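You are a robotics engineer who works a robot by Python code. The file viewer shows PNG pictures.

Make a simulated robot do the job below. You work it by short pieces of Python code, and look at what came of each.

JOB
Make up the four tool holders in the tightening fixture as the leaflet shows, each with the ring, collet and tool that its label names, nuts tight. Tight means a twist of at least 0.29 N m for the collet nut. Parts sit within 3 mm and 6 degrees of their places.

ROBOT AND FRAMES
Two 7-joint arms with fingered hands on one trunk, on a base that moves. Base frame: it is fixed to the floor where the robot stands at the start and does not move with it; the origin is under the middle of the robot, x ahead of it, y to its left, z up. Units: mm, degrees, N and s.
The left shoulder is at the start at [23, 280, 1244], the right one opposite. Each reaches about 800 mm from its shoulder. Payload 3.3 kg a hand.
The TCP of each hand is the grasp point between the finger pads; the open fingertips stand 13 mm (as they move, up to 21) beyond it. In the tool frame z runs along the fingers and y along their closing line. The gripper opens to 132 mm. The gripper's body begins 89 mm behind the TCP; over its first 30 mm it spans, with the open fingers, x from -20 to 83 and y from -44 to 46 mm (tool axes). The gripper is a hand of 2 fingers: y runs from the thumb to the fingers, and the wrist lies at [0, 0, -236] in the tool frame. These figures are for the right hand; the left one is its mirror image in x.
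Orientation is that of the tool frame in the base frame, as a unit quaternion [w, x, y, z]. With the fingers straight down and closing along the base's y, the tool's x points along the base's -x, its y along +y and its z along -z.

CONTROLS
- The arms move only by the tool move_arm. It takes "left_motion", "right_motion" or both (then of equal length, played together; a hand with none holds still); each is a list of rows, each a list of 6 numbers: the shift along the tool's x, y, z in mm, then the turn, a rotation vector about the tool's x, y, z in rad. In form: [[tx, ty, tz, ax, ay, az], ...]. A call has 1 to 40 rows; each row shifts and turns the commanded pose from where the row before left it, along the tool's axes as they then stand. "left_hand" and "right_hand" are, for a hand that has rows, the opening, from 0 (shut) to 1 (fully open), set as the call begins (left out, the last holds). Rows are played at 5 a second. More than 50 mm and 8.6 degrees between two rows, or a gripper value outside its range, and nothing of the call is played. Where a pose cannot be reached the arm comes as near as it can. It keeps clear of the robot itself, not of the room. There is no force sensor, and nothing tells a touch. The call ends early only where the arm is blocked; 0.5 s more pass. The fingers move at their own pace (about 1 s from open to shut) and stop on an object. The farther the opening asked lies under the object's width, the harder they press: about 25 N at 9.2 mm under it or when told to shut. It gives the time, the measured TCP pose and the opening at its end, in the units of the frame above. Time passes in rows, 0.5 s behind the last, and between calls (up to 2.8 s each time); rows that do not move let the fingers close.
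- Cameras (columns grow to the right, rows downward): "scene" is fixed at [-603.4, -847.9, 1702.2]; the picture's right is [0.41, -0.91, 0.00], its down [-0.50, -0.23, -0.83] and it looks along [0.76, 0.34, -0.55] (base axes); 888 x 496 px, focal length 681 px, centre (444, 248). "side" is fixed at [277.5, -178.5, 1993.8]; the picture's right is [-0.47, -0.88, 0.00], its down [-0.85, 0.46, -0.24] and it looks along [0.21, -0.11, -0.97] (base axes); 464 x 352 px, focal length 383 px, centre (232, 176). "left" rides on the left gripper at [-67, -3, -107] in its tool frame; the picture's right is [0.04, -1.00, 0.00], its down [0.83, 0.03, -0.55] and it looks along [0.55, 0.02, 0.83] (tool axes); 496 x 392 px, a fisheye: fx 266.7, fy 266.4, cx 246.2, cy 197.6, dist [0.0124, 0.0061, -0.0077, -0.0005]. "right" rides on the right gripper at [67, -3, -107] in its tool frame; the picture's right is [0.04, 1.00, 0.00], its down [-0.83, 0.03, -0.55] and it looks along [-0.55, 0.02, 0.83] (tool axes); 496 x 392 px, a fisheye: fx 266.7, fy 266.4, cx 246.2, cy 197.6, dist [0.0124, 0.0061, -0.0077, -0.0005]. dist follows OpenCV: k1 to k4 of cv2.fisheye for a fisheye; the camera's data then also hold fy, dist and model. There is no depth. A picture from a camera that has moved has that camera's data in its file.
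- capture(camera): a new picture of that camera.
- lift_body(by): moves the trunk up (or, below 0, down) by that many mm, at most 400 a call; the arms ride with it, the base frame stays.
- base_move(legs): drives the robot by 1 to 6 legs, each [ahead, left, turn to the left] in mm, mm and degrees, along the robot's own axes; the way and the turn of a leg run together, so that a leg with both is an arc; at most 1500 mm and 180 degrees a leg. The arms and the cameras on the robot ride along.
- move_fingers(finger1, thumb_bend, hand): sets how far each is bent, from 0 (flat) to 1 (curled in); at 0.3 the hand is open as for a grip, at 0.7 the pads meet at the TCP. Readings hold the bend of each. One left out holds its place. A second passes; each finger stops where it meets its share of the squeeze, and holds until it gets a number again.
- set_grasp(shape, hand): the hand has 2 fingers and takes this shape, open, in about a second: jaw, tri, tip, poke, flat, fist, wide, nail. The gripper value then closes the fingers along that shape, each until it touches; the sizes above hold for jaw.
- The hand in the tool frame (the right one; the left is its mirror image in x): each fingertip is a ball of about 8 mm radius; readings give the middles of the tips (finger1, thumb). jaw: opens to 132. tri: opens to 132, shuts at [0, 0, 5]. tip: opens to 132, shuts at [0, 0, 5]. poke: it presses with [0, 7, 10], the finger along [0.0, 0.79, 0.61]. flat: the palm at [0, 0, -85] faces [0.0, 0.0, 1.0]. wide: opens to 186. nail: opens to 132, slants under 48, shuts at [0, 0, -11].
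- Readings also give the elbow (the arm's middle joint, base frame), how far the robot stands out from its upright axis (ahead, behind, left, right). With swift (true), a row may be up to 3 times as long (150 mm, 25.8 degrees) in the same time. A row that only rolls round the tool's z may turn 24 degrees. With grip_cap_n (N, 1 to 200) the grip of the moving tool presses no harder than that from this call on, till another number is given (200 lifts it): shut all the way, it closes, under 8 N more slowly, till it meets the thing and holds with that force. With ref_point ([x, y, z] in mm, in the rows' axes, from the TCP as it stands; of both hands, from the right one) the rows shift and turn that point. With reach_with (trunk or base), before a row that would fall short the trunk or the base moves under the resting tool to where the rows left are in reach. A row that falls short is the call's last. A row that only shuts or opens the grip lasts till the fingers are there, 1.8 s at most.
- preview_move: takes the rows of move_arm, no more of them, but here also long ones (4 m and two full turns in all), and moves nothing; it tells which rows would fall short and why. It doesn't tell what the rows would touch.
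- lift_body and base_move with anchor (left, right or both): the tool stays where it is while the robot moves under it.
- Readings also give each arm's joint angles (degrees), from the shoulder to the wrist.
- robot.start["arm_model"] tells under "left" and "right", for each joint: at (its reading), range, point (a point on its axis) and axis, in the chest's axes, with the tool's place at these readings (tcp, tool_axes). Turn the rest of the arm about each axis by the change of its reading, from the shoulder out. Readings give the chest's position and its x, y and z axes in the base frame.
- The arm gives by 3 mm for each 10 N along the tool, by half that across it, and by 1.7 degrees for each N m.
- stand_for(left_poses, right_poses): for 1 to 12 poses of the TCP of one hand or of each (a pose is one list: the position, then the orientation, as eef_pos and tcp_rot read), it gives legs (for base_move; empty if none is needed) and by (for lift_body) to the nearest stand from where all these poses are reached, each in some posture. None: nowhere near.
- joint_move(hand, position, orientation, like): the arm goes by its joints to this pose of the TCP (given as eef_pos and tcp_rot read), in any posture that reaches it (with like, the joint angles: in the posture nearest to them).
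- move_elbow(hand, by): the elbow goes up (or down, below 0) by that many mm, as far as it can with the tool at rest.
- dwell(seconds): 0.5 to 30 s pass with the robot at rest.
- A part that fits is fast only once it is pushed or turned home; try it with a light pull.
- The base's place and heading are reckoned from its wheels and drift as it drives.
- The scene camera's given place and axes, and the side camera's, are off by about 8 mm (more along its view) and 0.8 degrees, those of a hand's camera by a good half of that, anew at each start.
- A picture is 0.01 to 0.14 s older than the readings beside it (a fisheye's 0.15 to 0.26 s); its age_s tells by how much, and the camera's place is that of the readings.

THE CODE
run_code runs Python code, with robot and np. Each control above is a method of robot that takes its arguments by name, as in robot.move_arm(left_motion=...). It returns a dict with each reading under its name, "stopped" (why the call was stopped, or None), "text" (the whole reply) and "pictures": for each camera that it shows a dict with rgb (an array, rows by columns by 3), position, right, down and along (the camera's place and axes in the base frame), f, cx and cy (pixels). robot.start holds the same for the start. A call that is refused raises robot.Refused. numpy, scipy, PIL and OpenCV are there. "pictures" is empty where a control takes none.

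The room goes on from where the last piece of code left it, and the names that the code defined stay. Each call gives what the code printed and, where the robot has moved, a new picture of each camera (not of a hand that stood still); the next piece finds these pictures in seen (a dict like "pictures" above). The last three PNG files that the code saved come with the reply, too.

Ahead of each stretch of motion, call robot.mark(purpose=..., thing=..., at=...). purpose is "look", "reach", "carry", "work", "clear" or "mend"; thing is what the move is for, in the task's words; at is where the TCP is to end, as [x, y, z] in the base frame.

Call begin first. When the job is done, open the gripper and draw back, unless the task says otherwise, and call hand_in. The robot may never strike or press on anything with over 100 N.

Request:
begin()

```text
The code runs in /workdir/runs/start0.
time_s: 0.0
left_eef_pos: [372.4, 170.8, 1095.1]
left_tcp_rot: [0.0, 0.001, 1.0, -0.001]
left_width: 132.0
left_shape: jaw
left_bend: [0.3, 0.3]
left_fingertips: [[0.3, 74.3, 5.1], [-0.2, -75.5, 4.4]]
left_joint angles: [131.9, 18.2, -112.7, 103.2, -72.6, 35.5, -97.3]
left_elbow: [245.1, 347.0, 1425.8]
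right_eef_pos: [382.1, -146.8, 1149.1]
right_tcp_rot: [-0.001, 0.0, 1.0, -0.001]
right_width: 131.9
right_shape: jaw
right_bend: [0.3, 0.3]
right_fingertips: [[-0.2, 73.5, 5.5], [-0.3, -74.0, 5.1]]
right_joint angles: [136.2, 10.9, -111.1, 90.0, -79.7, 44.2, 74.7]
right_elbow: [235.6, -312.8, 1443.2]
trunk travel left (down, up): [-525.0, 236.0]
robot x, y, heading: [3.4, -1.2, -0.0]
stands out: [463.0, 280.0, 409.0, 374.0]
chest position: [7.7, 0.6, 1243.1]
chest axes: [[0.9998, 0.0, -0.0184], [0.0, 1.0, -0.0002], [0.0184, 0.0002, 0.9998]]
at 0 s; pictures: scene, right, left, side
```

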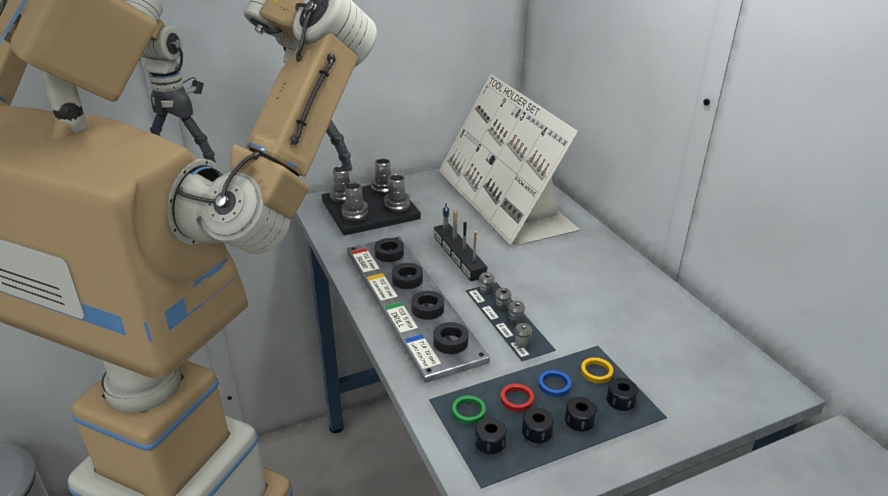

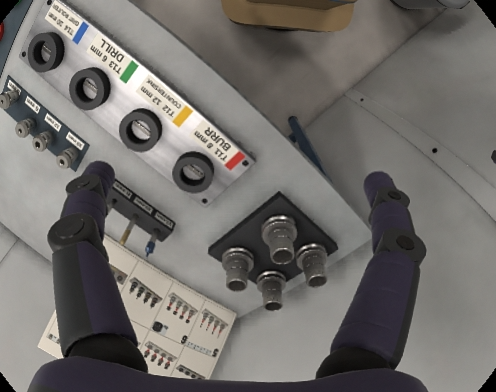

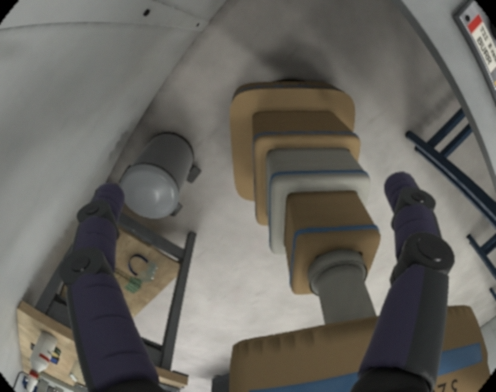

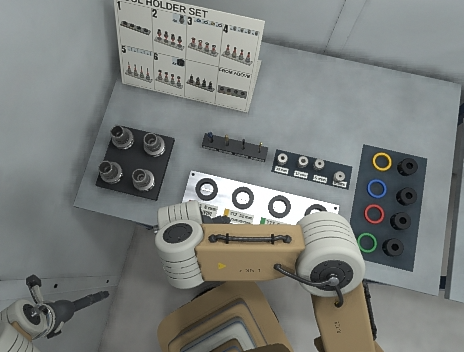

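```python
import numpy as np, cv2, json
from PIL import Image
S=robot.start
print(S.keys())
for k,v in S['pictures'].items():
    print(k,{a:(b if a!='rgb' else b.shape) for a,b in v.items()})
print(S['arm_model'])
def crop(rgb,box,scale,name):
    im=Image.fromarray(rgb).crop(box)
    im=im.resize((int(im.width*scale),int(im.height*scale)),Image.LANCZOS)
    im.save(name)
P=S['pictures']
crop(P['scene']['rgb'],(425,60,595,250),6,'a.png')
crop(P['side']['rgb'],(100,0,280,120),7,'b.png')
crop(P['scene']['rgb'],(300,140,700,496),3,'c.png')
```

```text
dict_keys(['stopped', 'text', 'time_s', 'left_eef_pos', 'left_tcp_rot', 'left_width', 'left_shape', 'left_bend', 'left_fingertips', 'left_joint angles', 'left_elbow', 'right_eef_pos', 'right_tcp_rot', 'right_width', 'right_shape', 'right_bend', 'right_fingertips', 'right_joint angles', 'right_elbow', 'trunk travel left (down, up)', 'robot x, y, heading', 'stands out', 'chest position', 'chest axes', 'pictures', 'arm_model'])
scene {'position': array([-603.4, -847.9, 1702.2]), 'right': array([ 0.4089, -0.9126,  0.    ]), 'down': array([-0.5026, -0.2252, -0.8347]), 'along': array([ 0.7617,  0.3413, -0.5508]), 'f': 681.4, 'cx': 444.0, 'cy': 248.0, 'age_s': 0.034, 'rgb': (496, 888, 3)}
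right {'position': array([ 315.9, -149.2, 1255.2]), 'right': array([-0.0403,  0.9992, -0.0012]), 'down': array([0.8326, 0.0343, 0.5529]), 'along': array([ 0.5524,  0.0213, -0.8333]), 'f': 266.7, 'cx': 246.2, 'cy': 197.6, 'fy': 266.4, 'dist': array([ 0.0124,  0.0061, -0.0077, -0.0005]), 'model': 'fisheye', 'age_s': 0.18, 'rgb': (392, 496, 3)}
left {'position': array([ 439. ,  169.8, 1200.6]), 'right': array([-0.0403, -0.9992,  0.0011]), 'down': array([-0.8318,  0.0342,  0.554 ]), 'along': array([-0.5537,  0.0214, -0.8325]), 'f': 266.7, 'cx': 246.2, 'cy': 197.6, 'fy': 266.4, 'dist': array([ 0.0124,  0.0061, -0.0077, -0.0005]), 'model': 'fisheye', 'age_s': 0.202, 'rgb': (392, 496, 3)}
side {'position': array([ 277.5, -178.5, 1993.8]), 'right': array([-0.4749, -0.88  ,  0.    ]), 'down': array([-0.854 ,  0.4609, -0.2414]), 'along': array([ 0.2124, -0.1146, -0.9704]), 'f': 383.4, 'cx': 232.0, 'cy': 176.0, 'age_s': 0.093, 'rgb': (352, 464, 3)}
{'left': {'at': [131.86, 18.22, -112.72, 103.23, -72.65, 35.54, -97.32], 'range': [[-66.0, 170.0], [-23.0, 147.0], [-147.0, 147.0], [2.0, 144.0], [-84.0, 84.0], [-115.0, 115.0], [-172.0, 172.0]], 'point': [[15.3, 214.0, 0.9], [15.3, 280.0, 1.0], [76.9, 307.3, 56.6], [234.0, 346.2, 183.7], [315.7, 166.1, 153.7], [357.7, 171.4, 97.0], [358.9, 171.4, 42.0]], 'axis': [[0.0, -1.0, -0.0002], [-0.6701, -0.0001, 0.7423], [-0.705, -0.3126, -0.6366], [0.5285, 0.3669, -0.7655], [-0.7946, -0.1037, -0.5983], [-0.1277, 0.9918, -0.0024], [-0.0212, -0.0003, 0.9998]], 'slides': [False, False, False, False, False, False, False], 'tcp': [362.7, 171.5, -139.3], 'tool_axes': [[-0.9998, -0.0002, -0.0212], [-0.0002, 1.0, 0.0003], [0.0212, 0.0003, -0.9998]]}, 'right': {'at': [136.21, 10.93, -111.13, 90.01, -79.73, 44.16, 74.66], 'range': [[-66.0, 170.0], [-23.0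, 147.0], [-147.0, 147.0], [2.0, 144.0], [-84.0, 84.0], [-115.0, 115.0], [-172.0, 172.0]], 'point': [[15.3, -214.4, 0.9], [15.3, -280.4, 0.9], [74.5, -297.0, 63.0], [223.3, -309.7, 204.6], [318.3, -133.7, 200.9], [366.9, -146.8, 151.1], [368.0, -146.8, 96.1]], 'axis': [[0.0, -1.0, -0.0002], [0.7244, 0.0001, -0.6894], [0.6769, -0.1897, 0.7112], [-0.6286, 0.3538, 0.6926], [0.677, -0.1895, 0.7112], [0.2646, 0.9643, 0.005], [0.0212, -0.0006, -0.9998]], 'slides': [False, False, False, False, False, False, False], 'tcp': [371.9, -146.9, -85.2], 'tool_axes': [[-0.9998, 0.0001, -0.0212], [0.0001, 1.0, -0.0006], [0.0212, -0.0006, -0.9998]]}}
at 0 s; pictures: a.png, b.png, c.png
```

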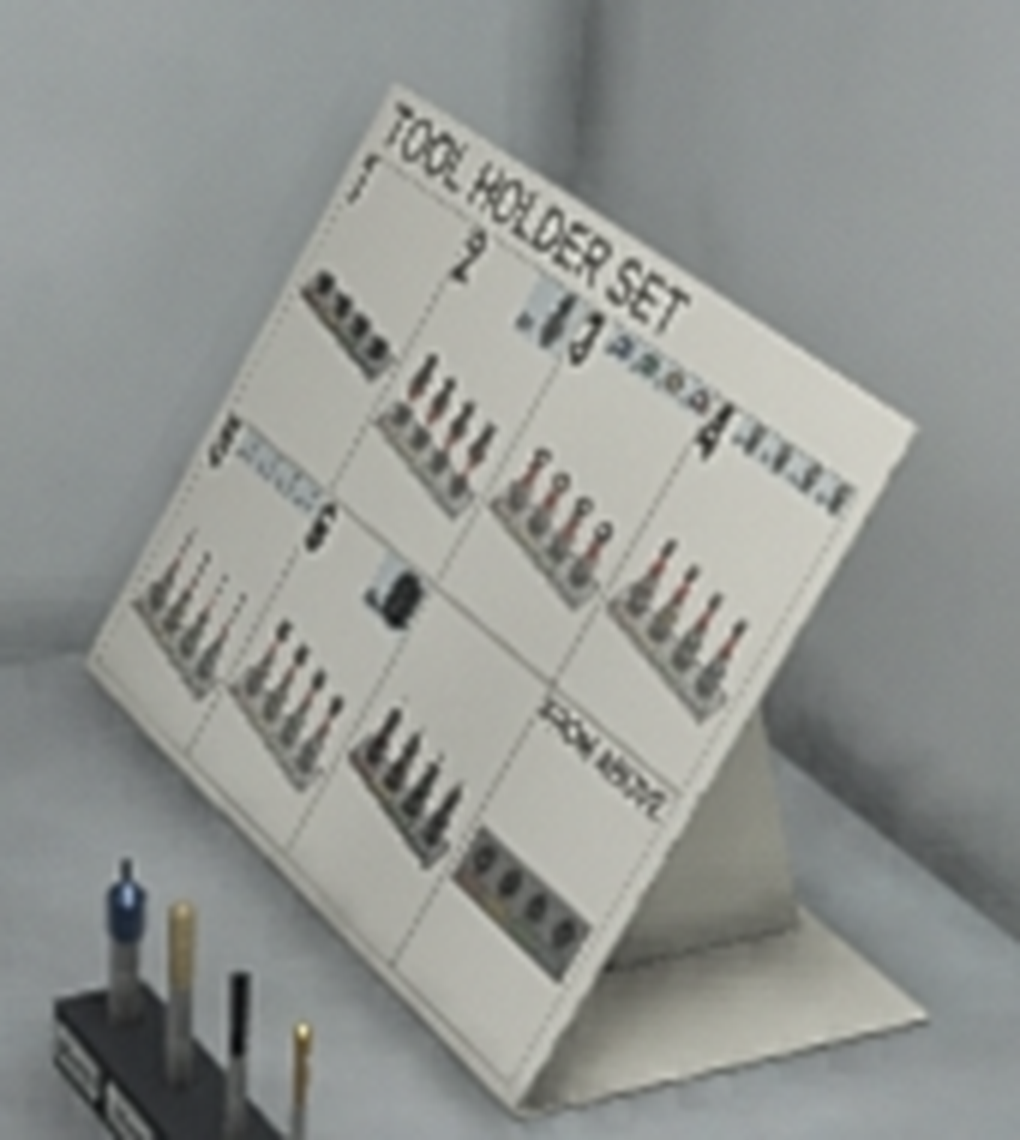

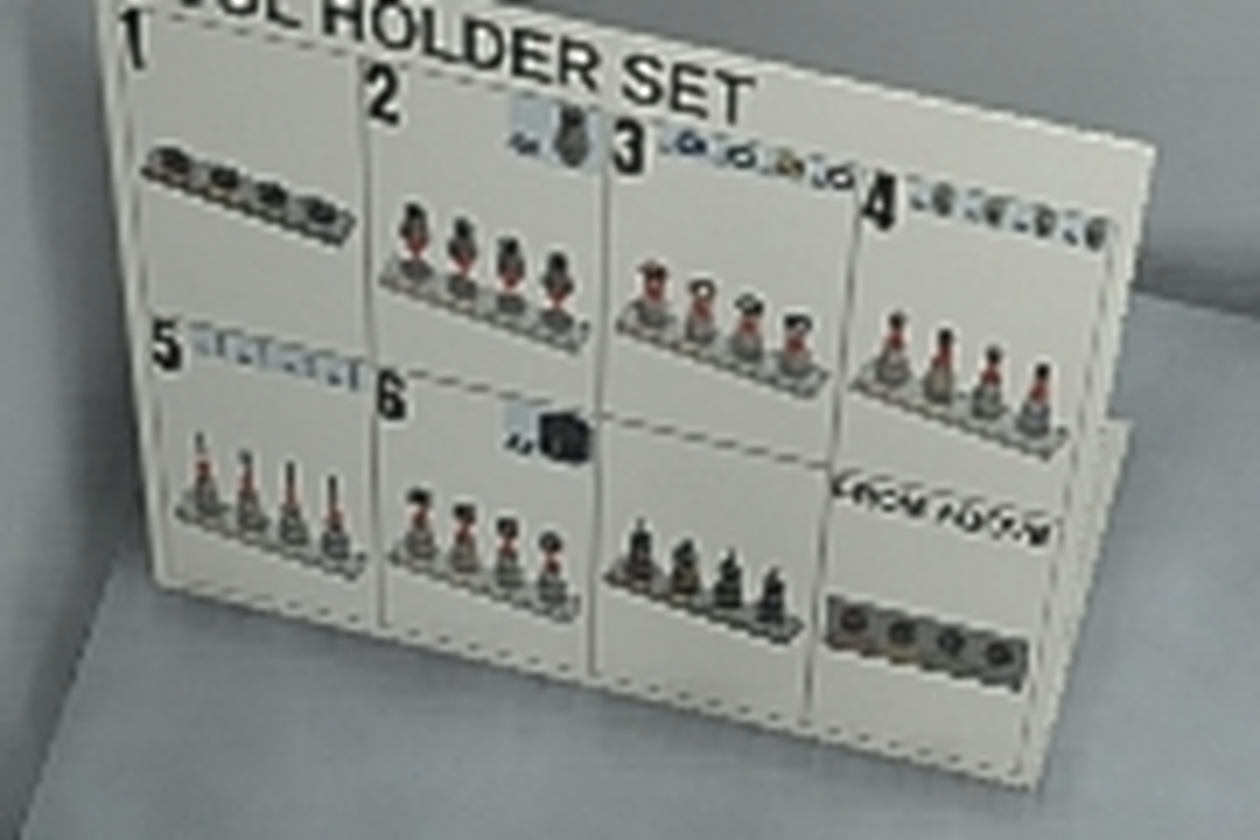

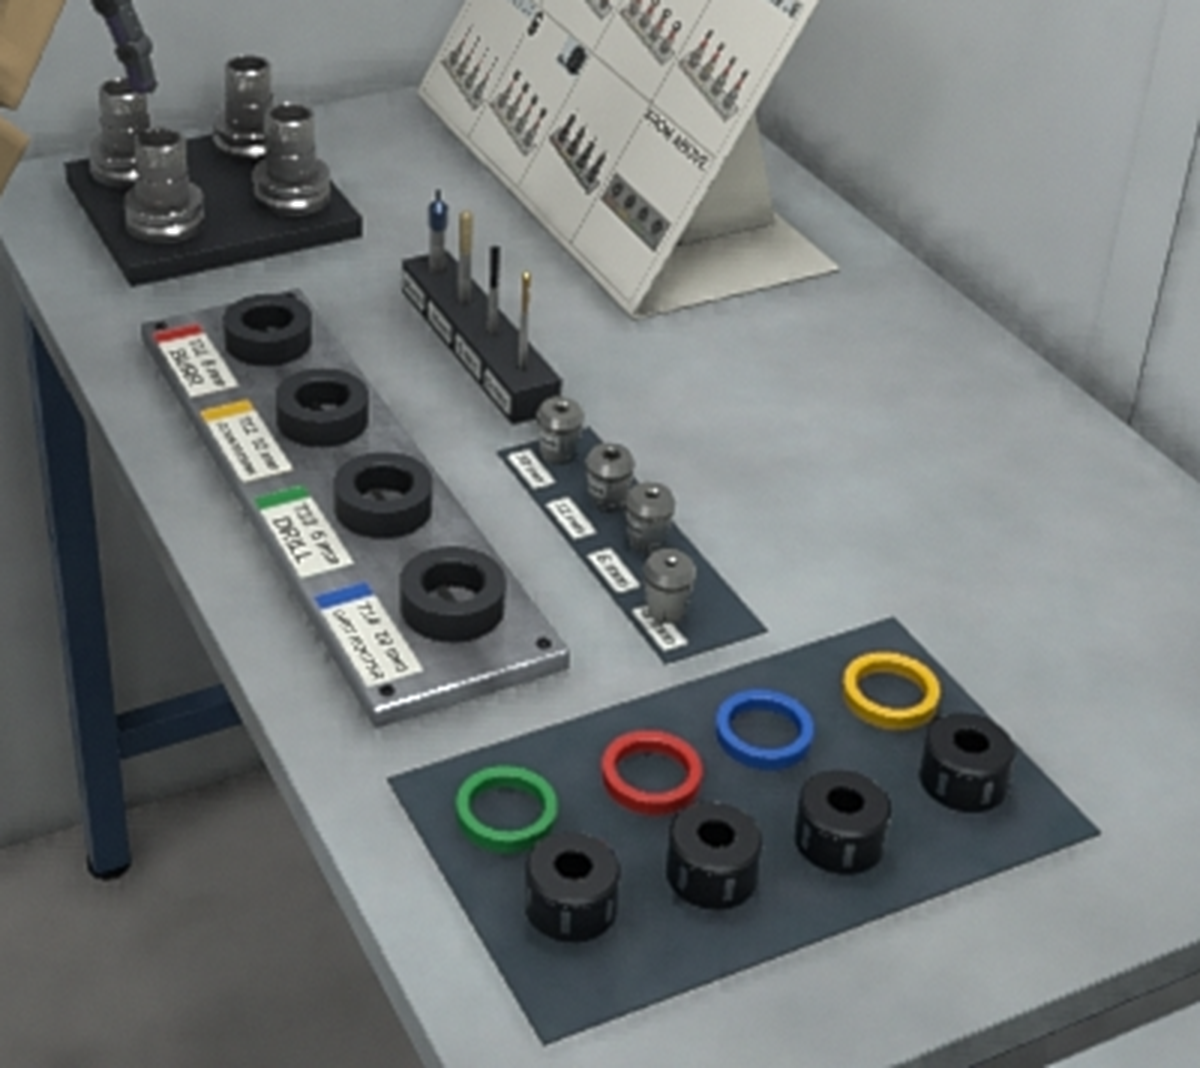

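```python
def avg(cam,n=8):
    acc=None
    for i in range(n):
        r=robot.capture(camera=cam)
        p=r['pictures'][cam]
        acc=p['rgb'].astype(float) if acc is None else acc+p['rgb']
    q=dict(p); q['rgb']=np.clip(acc/n+0.5,0,255).astype(np.uint8)
    return q
A0={c:avg(c,8) for c in ['scene','side','right']}
print(robot.capture(camera='side')['text'])
crop(A0['side']['rgb'],(70,100,440,290),4,'a.png')
im=Image.fromarray(A0['right']['rgb']).rotate(180)
im.resize((496*3,392*3),Image.LANCZOS).save('b.png')
crop(A0['scene']['rgb'],(400,190,570,370),7,'c.png')
```

```text
taken
at 0 s; pictures: a.png, b.png, c.png
```

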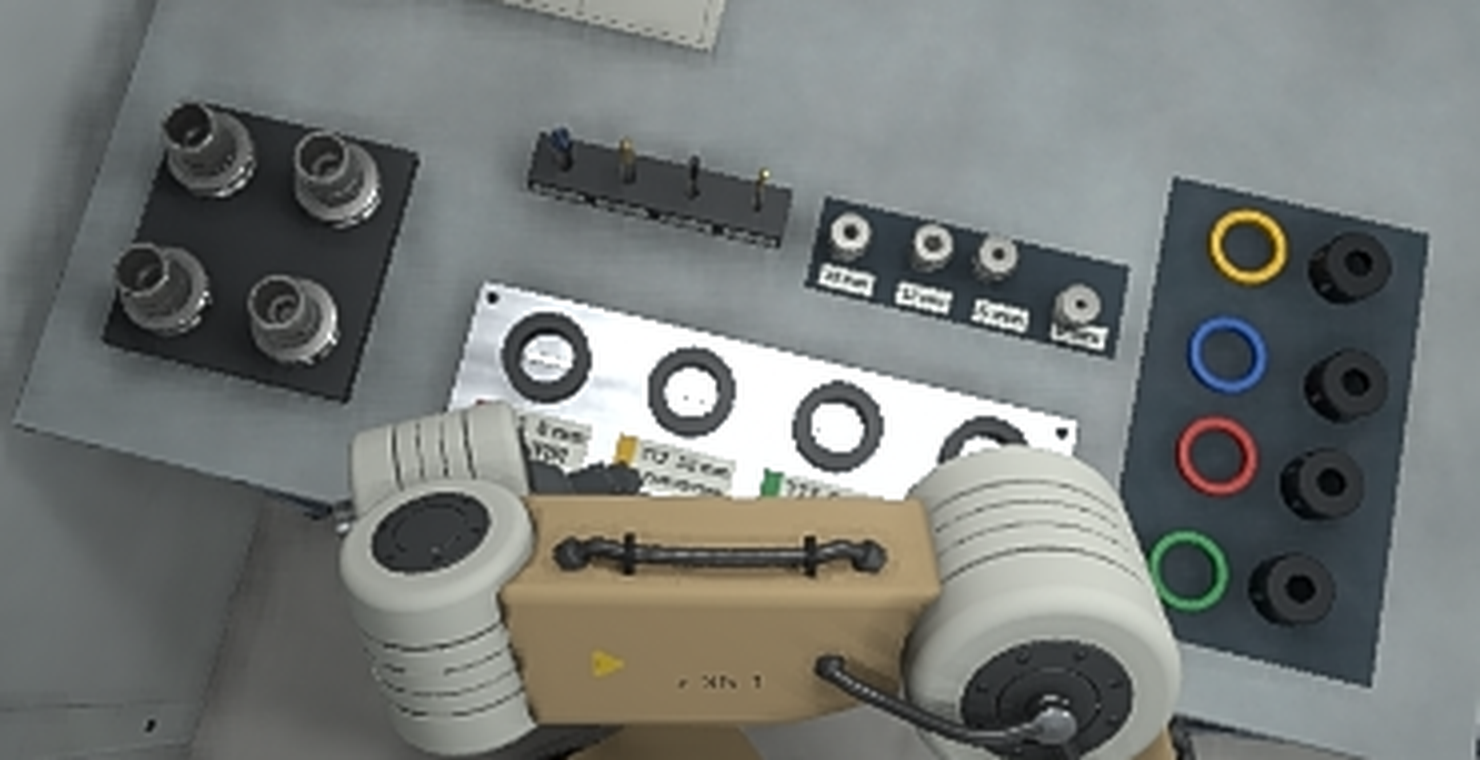

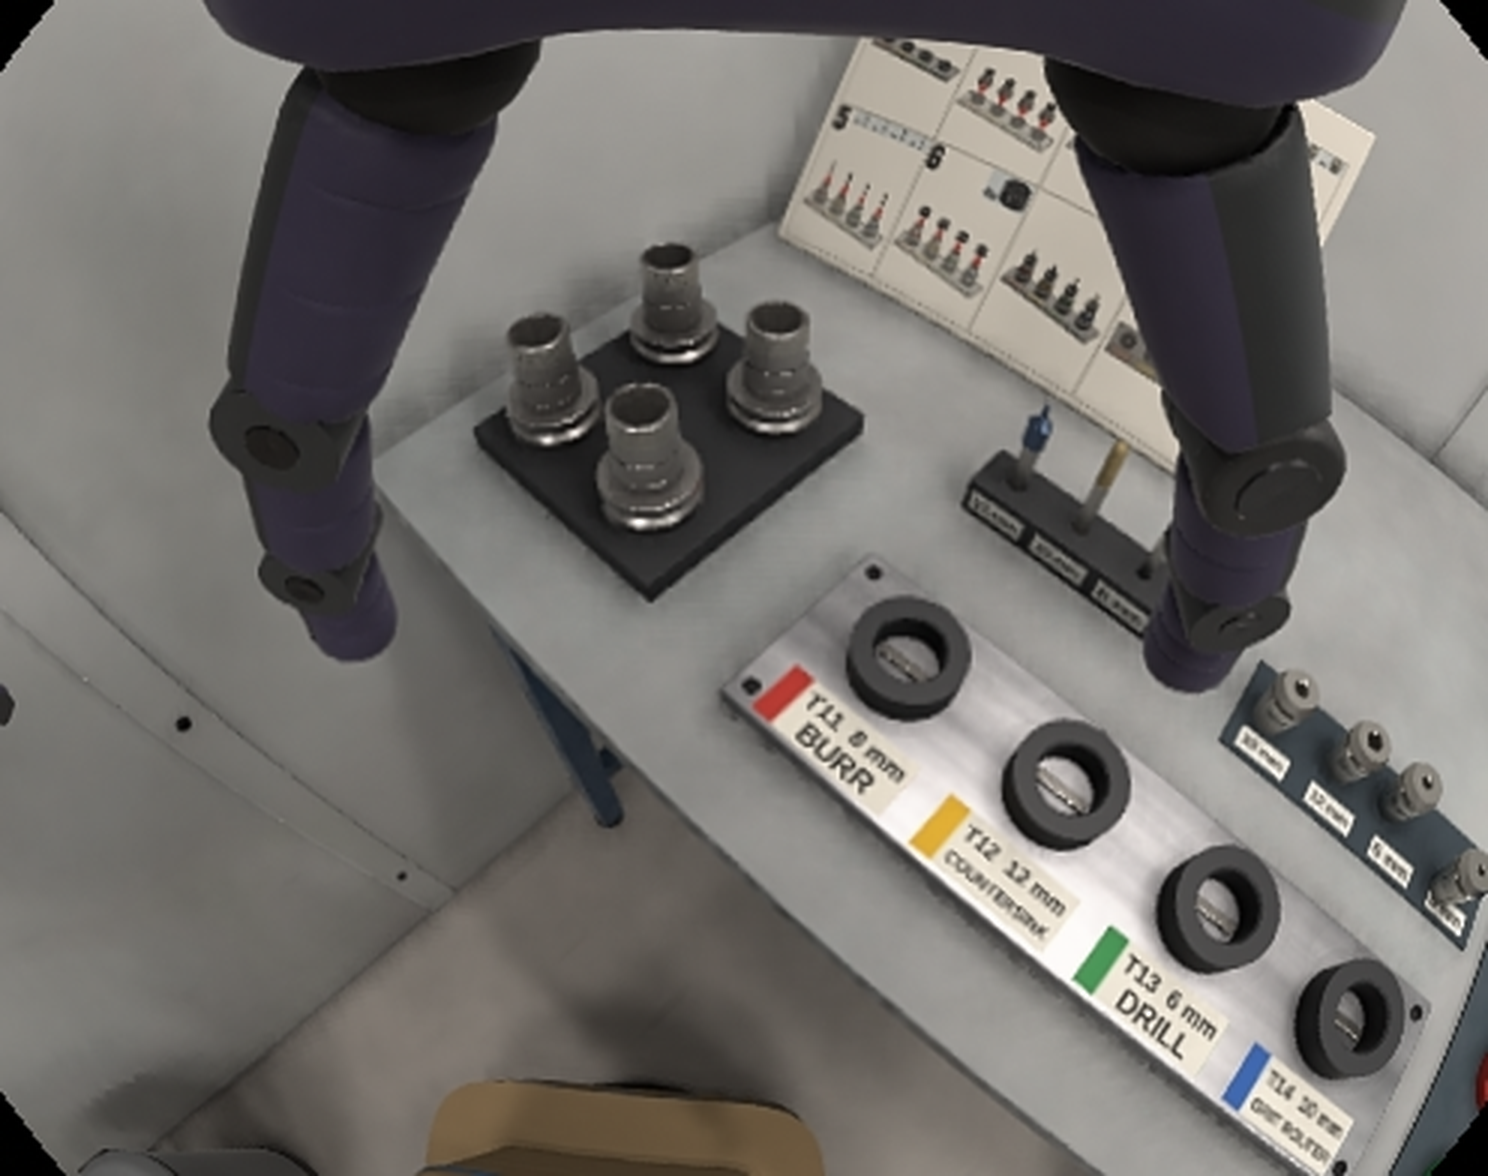

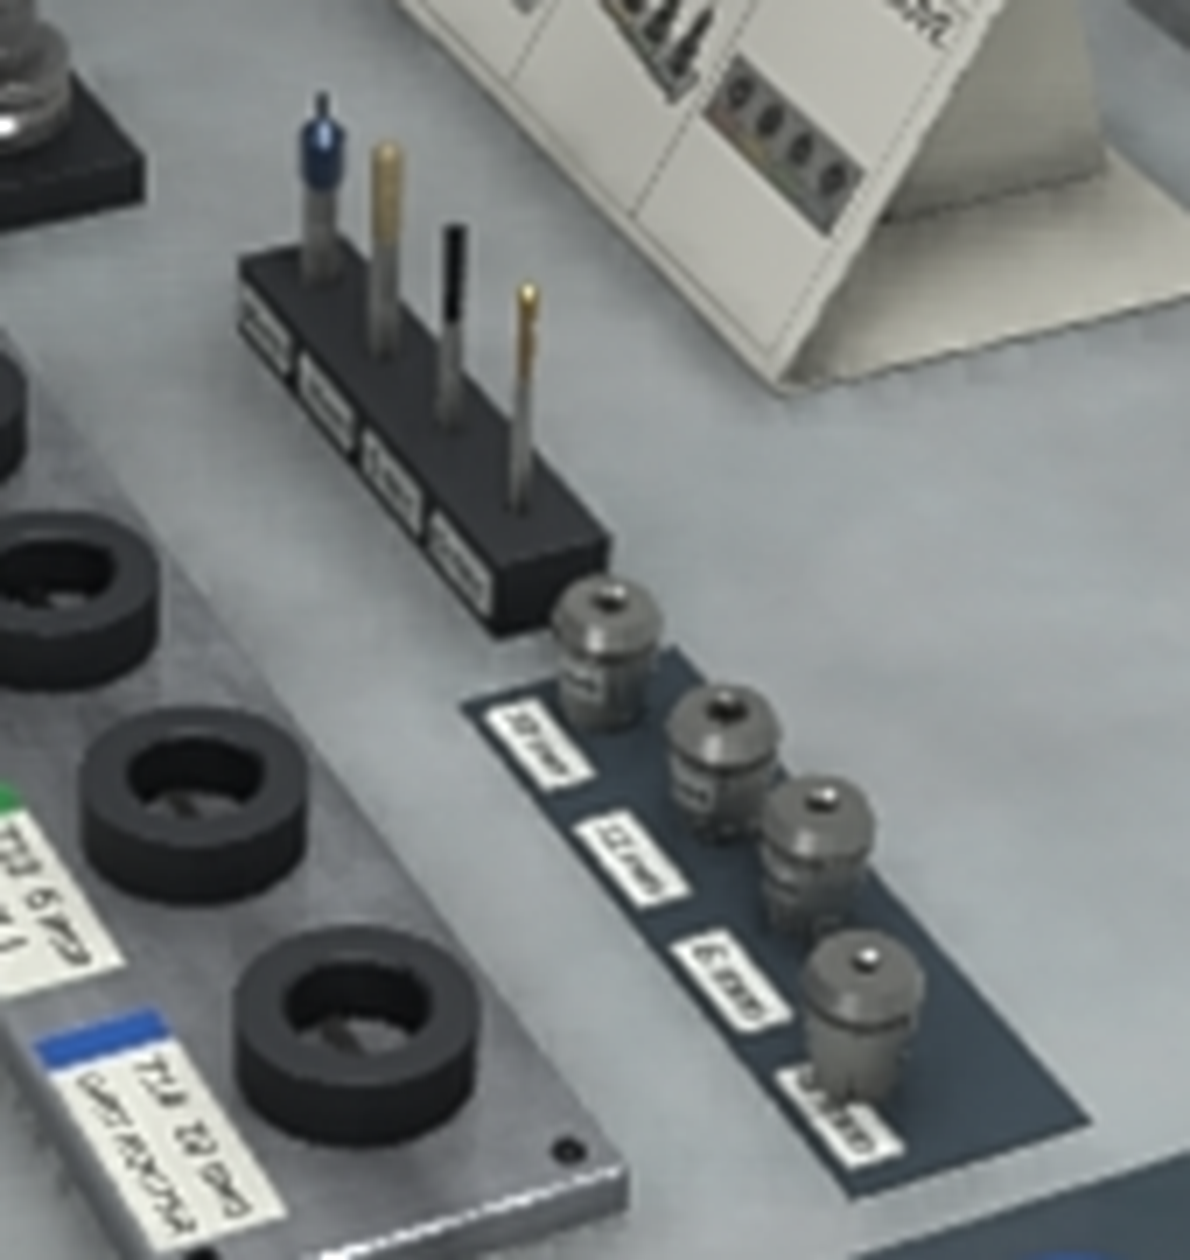

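```python
from scipy.spatial.transform import Rotation as Rot
from scipy.optimize import least_squares
np.set_printoptions(precision=2,suppress=True,linewidth=160)
def camR(c): 
    M=np.array([c['right'],c['down'],c['along']]).T
    u,s,vt=np.linalg.svd(M); return u@vt
def proj(c,X):
    X=np.atleast_2d(np.array(X,float)); p=(X-c['position'])@camR(c)
    if c.get('model')=='fisheye':
        r=np.hypot(p[:,0],p[:,1]); th=np.arctan2(r,p[:,2]); k=c['dist']
        td=th*(1+k[0]*th**2+k[1]*th**4+k[2]*th**6+k[3]*th**8)
        s=td/np.maximum(r,1e-9)
        return np.c_[c['cx']+c['f']*p[:,0]*s,c['cy']+c['fy']*p[:,1]*s]
    return np.c_[c['cx']+c['f']*p[:,0]/p[:,2],c['cy']+c['f']*p[:,1]/p[:,2]]
def ray(c,uv):
    uv=np.atleast_2d(np.array(uv,float))
    if c.get('model')=='fisheye':
        x=(uv[:,0]-c['cx'])/c['f']; y=(uv[:,1]-c['cy'])/c['fy']; td=np.hypot(x,y); th=td.copy(); k=c['dist']
        for i in range(12):
            f=th*(1+k[0]*th**2+k[1]*th**4+k[2]*th**6+k[3]*th**8)-td
            th-=f/(1+3*k[0]*th**2+5*k[1]*th**4+7*k[2]*th**6+9*k[3]*th**8)
        s=np.sin(th)/np.maximum(td,1e-9); d=np.c_[x*s,y*s,np.cos(th)]
    else:
        d=np.c_[(uv[:,0]-c['cx'])/c['f'],(uv[:,1]-c['cy'])/c['f'],np.ones(len(uv))]
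        d/=np.linalg.norm(d,axis=1)[:,None]
    return d@camR(c).T
def onz(c,uv,z):
    d=ray(c,uv); t=(z-c['position'][2])/d[:,2]; return c['position']+d*t[:,None]
def tri(obs):
    A=np.zeros((3,3)); b=np.zeros(3)
    for c,uv in obs:
        d=ray(c,uv)[0]; M=np.eye(3)-np.outer(d,d); A+=M; b+=M@c['position']
    X=np.linalg.solve(A,b)
    return X,[np.round(proj(c,X)[0]-uv,1).tolist() for c,uv in obs]
sc,sd,rh=A0['scene'],A0['side'],A0['right']
def fsd(x,y): return (70+x/4-.5,100+y/4-.5)
def fsc(x,y): return (300+x/3-.5,140+y/3-.5)
def frh(x,y): return (496-x/3-.5,392-y/3-.5)
pts={
'S1':[(sd,fsd(546,356)),(sc,fsc(267,316)),(rh,frh(909,646))],
'S2':[(sd,fsd(692,391)),(sc,fsc(322,394)),(rh,frh(1068,777))],
'S3':[(sd,fsd(838,426)),(sc,fsc(383,481)),(rh,frh(1222,903))],
'S4':[(sc,fsc(452,578)),(rh,frh(1357,1016))],
'boltFL':[(sd,fsd(492,297)),(sc,fsc(290,296)),(rh,frh(874,572))],
'boltFR':[(sd,fsd(1062,433)),(sc,fsc(544,643)),(rh,frh(1416,1013))],
'H_nl':[(sd,fsd(142,268)),(sc,fsc(123,89)),(rh,frh(538,331))],
'H_nr':[(sd,fsd(275,301)),(sc,fsc(161,139)),(rh,frh(640,406))],
'H_fl':[(sd,fsd(189,127)),(sc,fsc(248,64)),(rh,frh(668,257))],
'H_fr':[(sd,fsd(321,158)),(sc,fsc(291,113)),(rh,frh(778,320))],
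'C1':[(sd,fsd(850,232)),(sc,fsc(561,405)),(rh,frh(1302,687))],
'C2':[(sd,fsd(933,243)),(sc,fsc(611,452)),(rh,frh(1374,739))],
'C3':[(sd,fsd(998,254)),(sc,fsc(652,491)),(rh,frh(1425,781))],
'C4':[(sd,fsd(1080,303)),(sc,fsc(671,560)),(rh,frh(1480,870))],
'Ry':[(sd,fsd(1248,246)),(sc,fsc(892,687))],
'Rb':[(sd,fsd(1227,354)),(sc,fsc(764,726))],
'Rr':[(sd,fsd(1217,456)),(sc,fsc(652,768))],
'Rg':[(sd,fsd(1189,571)),(sc,fsc(507,805))],
'N1':[(sd,fsd(1358,262)),(sc,fsc(971,741))],
'N2':[(sd,fsd(1355,381)),(sc,fsc(846,799))],
'N3':[(sd,fsd(1331,481)),(sc,fsc(716,833))],
'N4':[(sd,fsd(1300,588)),(sc,fsc(573,865))],
'mat1':[(sd,fsd(1174,177)),(sc,fsc(893,617))],
'mat2':[(sd,fsd(1429,234)),(sc,fsc(1101,831))],
'mat3':[(sd,fsd(1371,687)),(sc,fsc(546,1043))],
'cm1':[(sd,fsd(806,286)),(sc,fsc(497,452)),(rh,frh(1218,738))],
'cm2':[(sd,fsd(1113,358)),(sc,fsc(665,662)),(rh,frh(1463,950))],
'T1top':[(sd,fsd(560,130)),(sc,fsc(438,190)),(rh,frh(1047,405))],
'T2top':[(sd,fsd(627,143)),(sc,fsc(466,213))],
'T3top':[(sd,fsd(695,159)),(sc,fsc(495,247))],
'T4top':[(sd,fsd(765,174)),(sc,fsc(526,274))],
'T1b':[(sd,fsd(565,164)),(sc,fsc(437,266)),(rh,frh(1017,483))],
'T2b':[(sd,fsd(629,178)),(sc,fsc(465,299)),(rh,frh(1081,526))],
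'T3b':[(sd,fsd(694,192)),(sc,fsc(493,331)),(rh,frh(1146,572))],
'T4b':[(sd,fsd(760,207)),(sc,fsc(522,366))],
}
X0={}
for k,o in pts.items():
    X,e=tri(o); X0[k]=X; print(k,X,e)
```

```text
S1 [ 521.54 -221.73  873.45] [[-0.1, 1.6], [5.8, -3.4], [4.6, -4.4]]
S2 [ 446.32 -304.36  873.84] [[-0.2, 1.7], [5.6, -3.3], [4.1, -3.9]]
S3 [ 372.39 -386.2   874.4 ] [[-0.3, 1.7], [5.6, -3.4], [3.7, -3.7]]
S4 [ 295.36 -466.16  877.17] [[4.1, -3.1], [3.7, -4.8]]
boltFL [ 586.09 -207.5   850.5 ] [[0.1, 1.9], [5.9, -3.5], [4.5, -3.7]]
boltFR [ 288.78 -534.33  856.08] [[-0.1, 2.0], [6.0, -4.0], [3.3, -2.9]]
H_nl [703.59   7.08 933.37] [[-0.6, 1.7], [5.6, -3.9], [3.4, -5.5]]
H_nr [636.37 -67.82 933.43] [[-0.2, 1.4], [5.4, -3.4], [4.2, -5.0]]
H_fl [781.18 -68.57 938.43] [[0.1, 2.0], [5.1, -4.4], [3.4, -4.5]]
H_fr [ 713.54 -144.24  938.41] [[0.5, 1.9], [5.1, -4.1], [4.3, -4.0]]
C1 [ 492.97 -465.91  884.41] [[-0.0, 2.3], [5.5, -4.6], [3.5, -3.2]]
C2 [ 456.6  -515.87  883.76] [[-0.4, 2.3], [5.6, -4.6], [3.0, -3.3]]
C3 [ 426.7  -554.41  883.21] [[-0.5, 2.2], [5.4, -4.3], [2.5, -3.0]]
C4 [ 364.61 -588.32  883.43] [[-0.4, 2.3], [5.6, -4.3], [2.6, -2.5]]
Ry [ 344.65 -736.77  845.22] [[-1.8, 3.0], [5.5, -2.3]]
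Rb [ 280.59 -675.57  845.02] [[-1.7, 2.9], [5.4, -2.0]]
Rr [ 218.97 -626.17  846.32] [[-1.4, 2.6], [4.9, -1.7]]
Rg [ 157.32 -561.18  846.95] [[-1.3, 2.6], [4.8, -1.4]]
N1 [ 293.19 -791.34  869.23] [[-1.9, 3.0], [5.7, -2.4]]
N2 [ 218.48 -737.43  870.19] [[-1.7, 2.7], [5.4, -2.1]]
N3 [ 165.03 -679.74  870.27] [[-1.5, 2.7], [5.3, -1.9]]
N4 [ 111.69 -617.07  870.26] [[-1.3, 2.6], [5.0, -1.6]]
mat1 [ 420.29 -721.22  834.85] [[-1.9, 3.2], [5.6, -2.4]]
mat2 [ 286.27 -870.22  838.08] [[-2.0, 2.9], [5.9, -2.5]]
mat3 [  23.78 -636.22  838.53] [[-1.1, 2.2], [4.5, -1.3]]
cm1 [ 480.49 -425.34  839.39] [[-0.1, 2.3], [6.0, -4.3], [3.6, -3.4]]
cm2 [ 319.17 -603.18  841.81] [[-0.3, 2.2], [6.1, -4.4], [2.8, -2.6]]
T1top [ 648.1  -304.75  939.5 ] [[0.2, 2.7], [5.5, -5.0], [4.0, -4.0]]
T2top [ 618.83 -338.1   933.83] [[-1.7, 3.3], [4.6, -1.6]]
T3top [ 584.81 -375.96  932.47] [[-1.7, 3.4], [4.7, -1.7]]
T4top [ 549.12 -414.01  939.2 ] [[-1.7, 3.3], [4.6, -1.7]]
T1b [ 647.31 -304.21  870.08] [[0.2, 2.3], [5.3, -4.3], [3.7, -3.4]]
T2b [ 614.1  -342.44  869.54] [[0.2, 2.3], [5.5, -4.6], [3.8, -3.7]]
T3b [ 579.59 -380.17  871.31] [[0.1, 2.4], [5.7, -4.7], [3.8, -3.6]]
T4b [ 547.42 -414.66  861.66] [[-1.7, 3.3], [5.0, -1.8]]
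at 0 s; pictures: none, as the robot has not moved
```

```python
AM=S['arm_model']
def fk_chest(side,q,frames=False):
    m=AM[side]; R=np.eye(3); t=np.zeros(3); P=[];Ax=[]
    for i in range(7):
        a=np.array(m['axis'][i]); a=a/np.linalg.norm(a); p=np.array(m['point'][i])
        P.append(R@p+t); Ax.append(R@a)
        Ri=Rot.from_rotvec(a*np.radians(q[i]-m['at'][i])).as_matrix()
        t=R@(p-Ri@p)+t; R=R@Ri
    pos=R@np.array(m['tcp'])+t; Rt=R@np.array(m['tool_axes']).T
    return (pos,Rt,np.array(P),np.array(Ax)) if frames else (pos,Rt)
for s in ['left','right']:
    p,R,Pj,Ax=fk_chest(s,[0]*7,True); print(s,p,'\n',R,'\n',Pj,'\n',Ax)
U=(X0['S4']-X0['S1'])[:2]; U=(X0['boltFR']-X0['boltFL'])[:2]; U/=np.linalg.norm(U); V=np.array([-U[1],U[0]])
print(U,V,np.degrees(np.arctan2(V[1],V[0])))
for k,X in X0.items(): print(k,np.array([X[:2]@U,X[:2]@V,X[2]]))
for uv in [(74,206),(150,226),(366,279),(437,296),(116,80),(460,84)]:
    X=onz(sd,uv,838)[0]; print('edge',X[:2]@U,X[:2]@V)
def Rdown(yaw):  # tool x = -heading
    return Rot.from_euler('z',yaw,degrees=True).as_matrix()@np.diag([-1.,1,-1])
def quat(R):
    q=Rot.from_matrix(R).as_quat(); return [q[3],q[0],q[1],q[2]]
def pose(X,R): return [float(x) for x in X]+[float(x) for x in quat(R)]
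hd=np.degrees(np.arctan2(V[1],V[0]))
rp=[pose(X0[k],Rdown(hd)) for k in ['S1','S4','N1','N4','Ry','C1','C4']]
lp=[pose(X0[k],Rdown(hd)) for k in ['S1','S4','H_fl','H_nl','T1top','T4top']]
print(robot.stand_for(right_poses=rp))
print(robot.stand_for(left_poses=lp))
print(robot.stand_for(left_poses=lp,right_poses=rp))
```

```text
left [  18.5   280.16 -795.45] 
 [[-0.  1.  0.]
 [ 1.  0.  0.]
 [ 0.  0. -1.]] 
 [[  15.3   214.      0.9 ]
 [  15.36  280.      0.86]
 [  15.68  280.01  -86.5 ]
 [  44.79  280.06 -290.22]
 [  17.28  280.04 -488.34]
 [  17.56  280.03 -559.1 ]
 [  17.74  280.07 -614.12]] 
 [[ 0. -1. -0.]
 [ 1.  0.  0.]
 [-0. -0.  1.]
 [ 0. -1. -0.]
 [ 1.  0.  0.]
 [ 0. -1. -0.]
 [-0. -0.  1.]]
right [  18.22 -280.35 -795.53] 
 [[-0.  1.  0.]
 [ 1.  0.  0.]
 [ 0.  0. -1.]] 
 [[  15.3  -214.4     0.9 ]
 [  15.31 -280.4     0.88]
 [  15.56 -280.4   -86.51]
 [  44.62 -280.4  -290.25]
 [  17.02 -280.35 -488.37]
 [  17.31 -280.31 -559.17]
 [  17.57 -280.32 -614.19]] 
 [[ 0. -1. -0.]
 [-1. -0. -0.]
 [ 0.  0. -1.]
 [-0. -1. -0.]
 [-1.  0. -0.]
 [-0. -1. -0.]
 [ 0.  0. -1.]]
[-0.67 -0.74] [ 0.74 -0.67] -42.29233494601877
S1 [-186.93  534.99  873.45]
S2 [-75.2  534.96 873.84]
S3 [ 35.09 535.35 874.4 ]
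S4 [146.07 532.17 877.17]
boltFL [-240.9   573.17  850.5 ]
boltFR [200.93 573.17 856.08]
H_nl [-478.69  515.69  933.37]
H_nr [-378.05  516.38  933.43]
H_fl [-474.95  624.    938.43]
H_fr [-373.45  624.88  938.41]
C1 [ 12.92 678.17 884.41]
C2 [ 74.35 684.89 883.76]
C3 [122.98 688.71 883.21]
C4 [189.85 665.6  883.43]
Ry [313.08 750.72 845.22]
Rb [310.92 662.16 845.02]
Rr [315.85 583.34 846.32]
Rg [309.25 494.   846.95]
N1 [388.08 749.38 869.23]
N2 [398.47 657.84 870.19]
N3 [391.77 579.48 870.27]
N4 [381.3  497.86 870.26]
mat1 [250.68 796.22 834.85]
mat2 [451.08 797.34 838.08]
mat3 [454.62 445.71 838.53]
cm1 [ -8.7  641.65 839.39]
cm2 [231.41 641.99 841.81]
T1top [-210.68  684.48  939.5 ]
T2top [-166.32  685.27  933.83]
T3top [-115.42  685.58  932.47]
T4top [-63.26 684.79 939.2 ]
T1b [-210.56  683.54  870.08]
T2b [-159.93  684.69  869.54]
T3b [-108.79  684.56  871.31]
T4b [-61.63 683.97 861.66]
edge -568.5420303532566 397.00979365463013
edge -326.0756380350358 394.51111658392387
edge 329.1922318400199 398.423704357283
edge 535.3178902305845 400.81772097483224
edge -575.8606300782765 829.9107753423485
edge 531.6546382450284 1089.798230483281
{'stopped': None, 'text': 'legs: [[75.0, -150.0, 0.0]]\nby: 0.0', 'legs': [[75.0, -150.0, 0.0]], 'by': 0.0, 'pictures': {}}
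{'stopped': None, 'text': 'legs: [[75.0, -150.0, 0.0], [0.0, 0.0, -60.0]]\nby: -100.0', 'legs': [[75.0, -150.0, 0.0], [0.0, 0.0, -60.0]], 'by': -100.0, 'pictures': {}}
{'stopped': None, 'text': 'legs: None\nby: None', 'legs': None, 'by': None, 'pictures': {}}
at 0 s; pictures: scene, side
```

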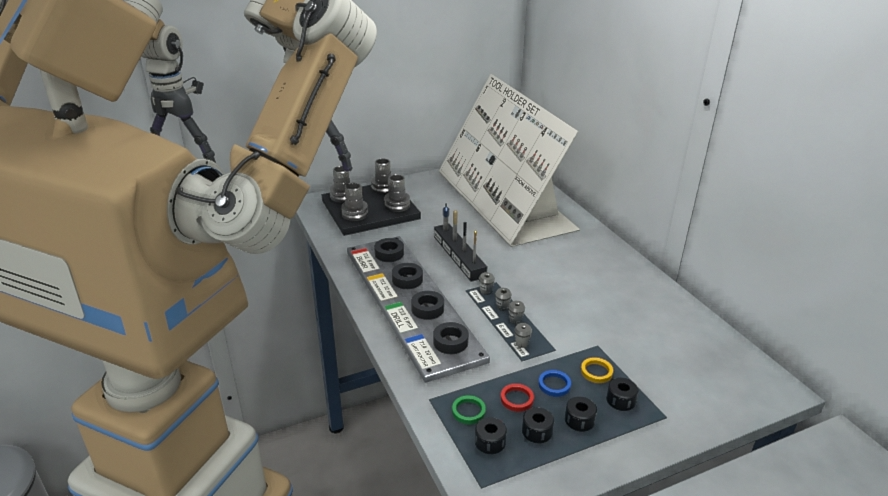

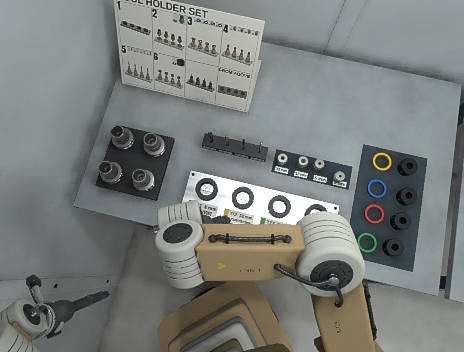

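```python
lh=avg('left',4)
crop(sc['rgb'],(0,250,400,496),3.5,'a.png')
crop(lh['rgb'],(0,0,496,392),2.8,'b.png')
crop(sd['rgb'],(0,0,464,352),3,'c.png')
```

```text
at 0 s; pictures: a.png, b.png, c.png
```

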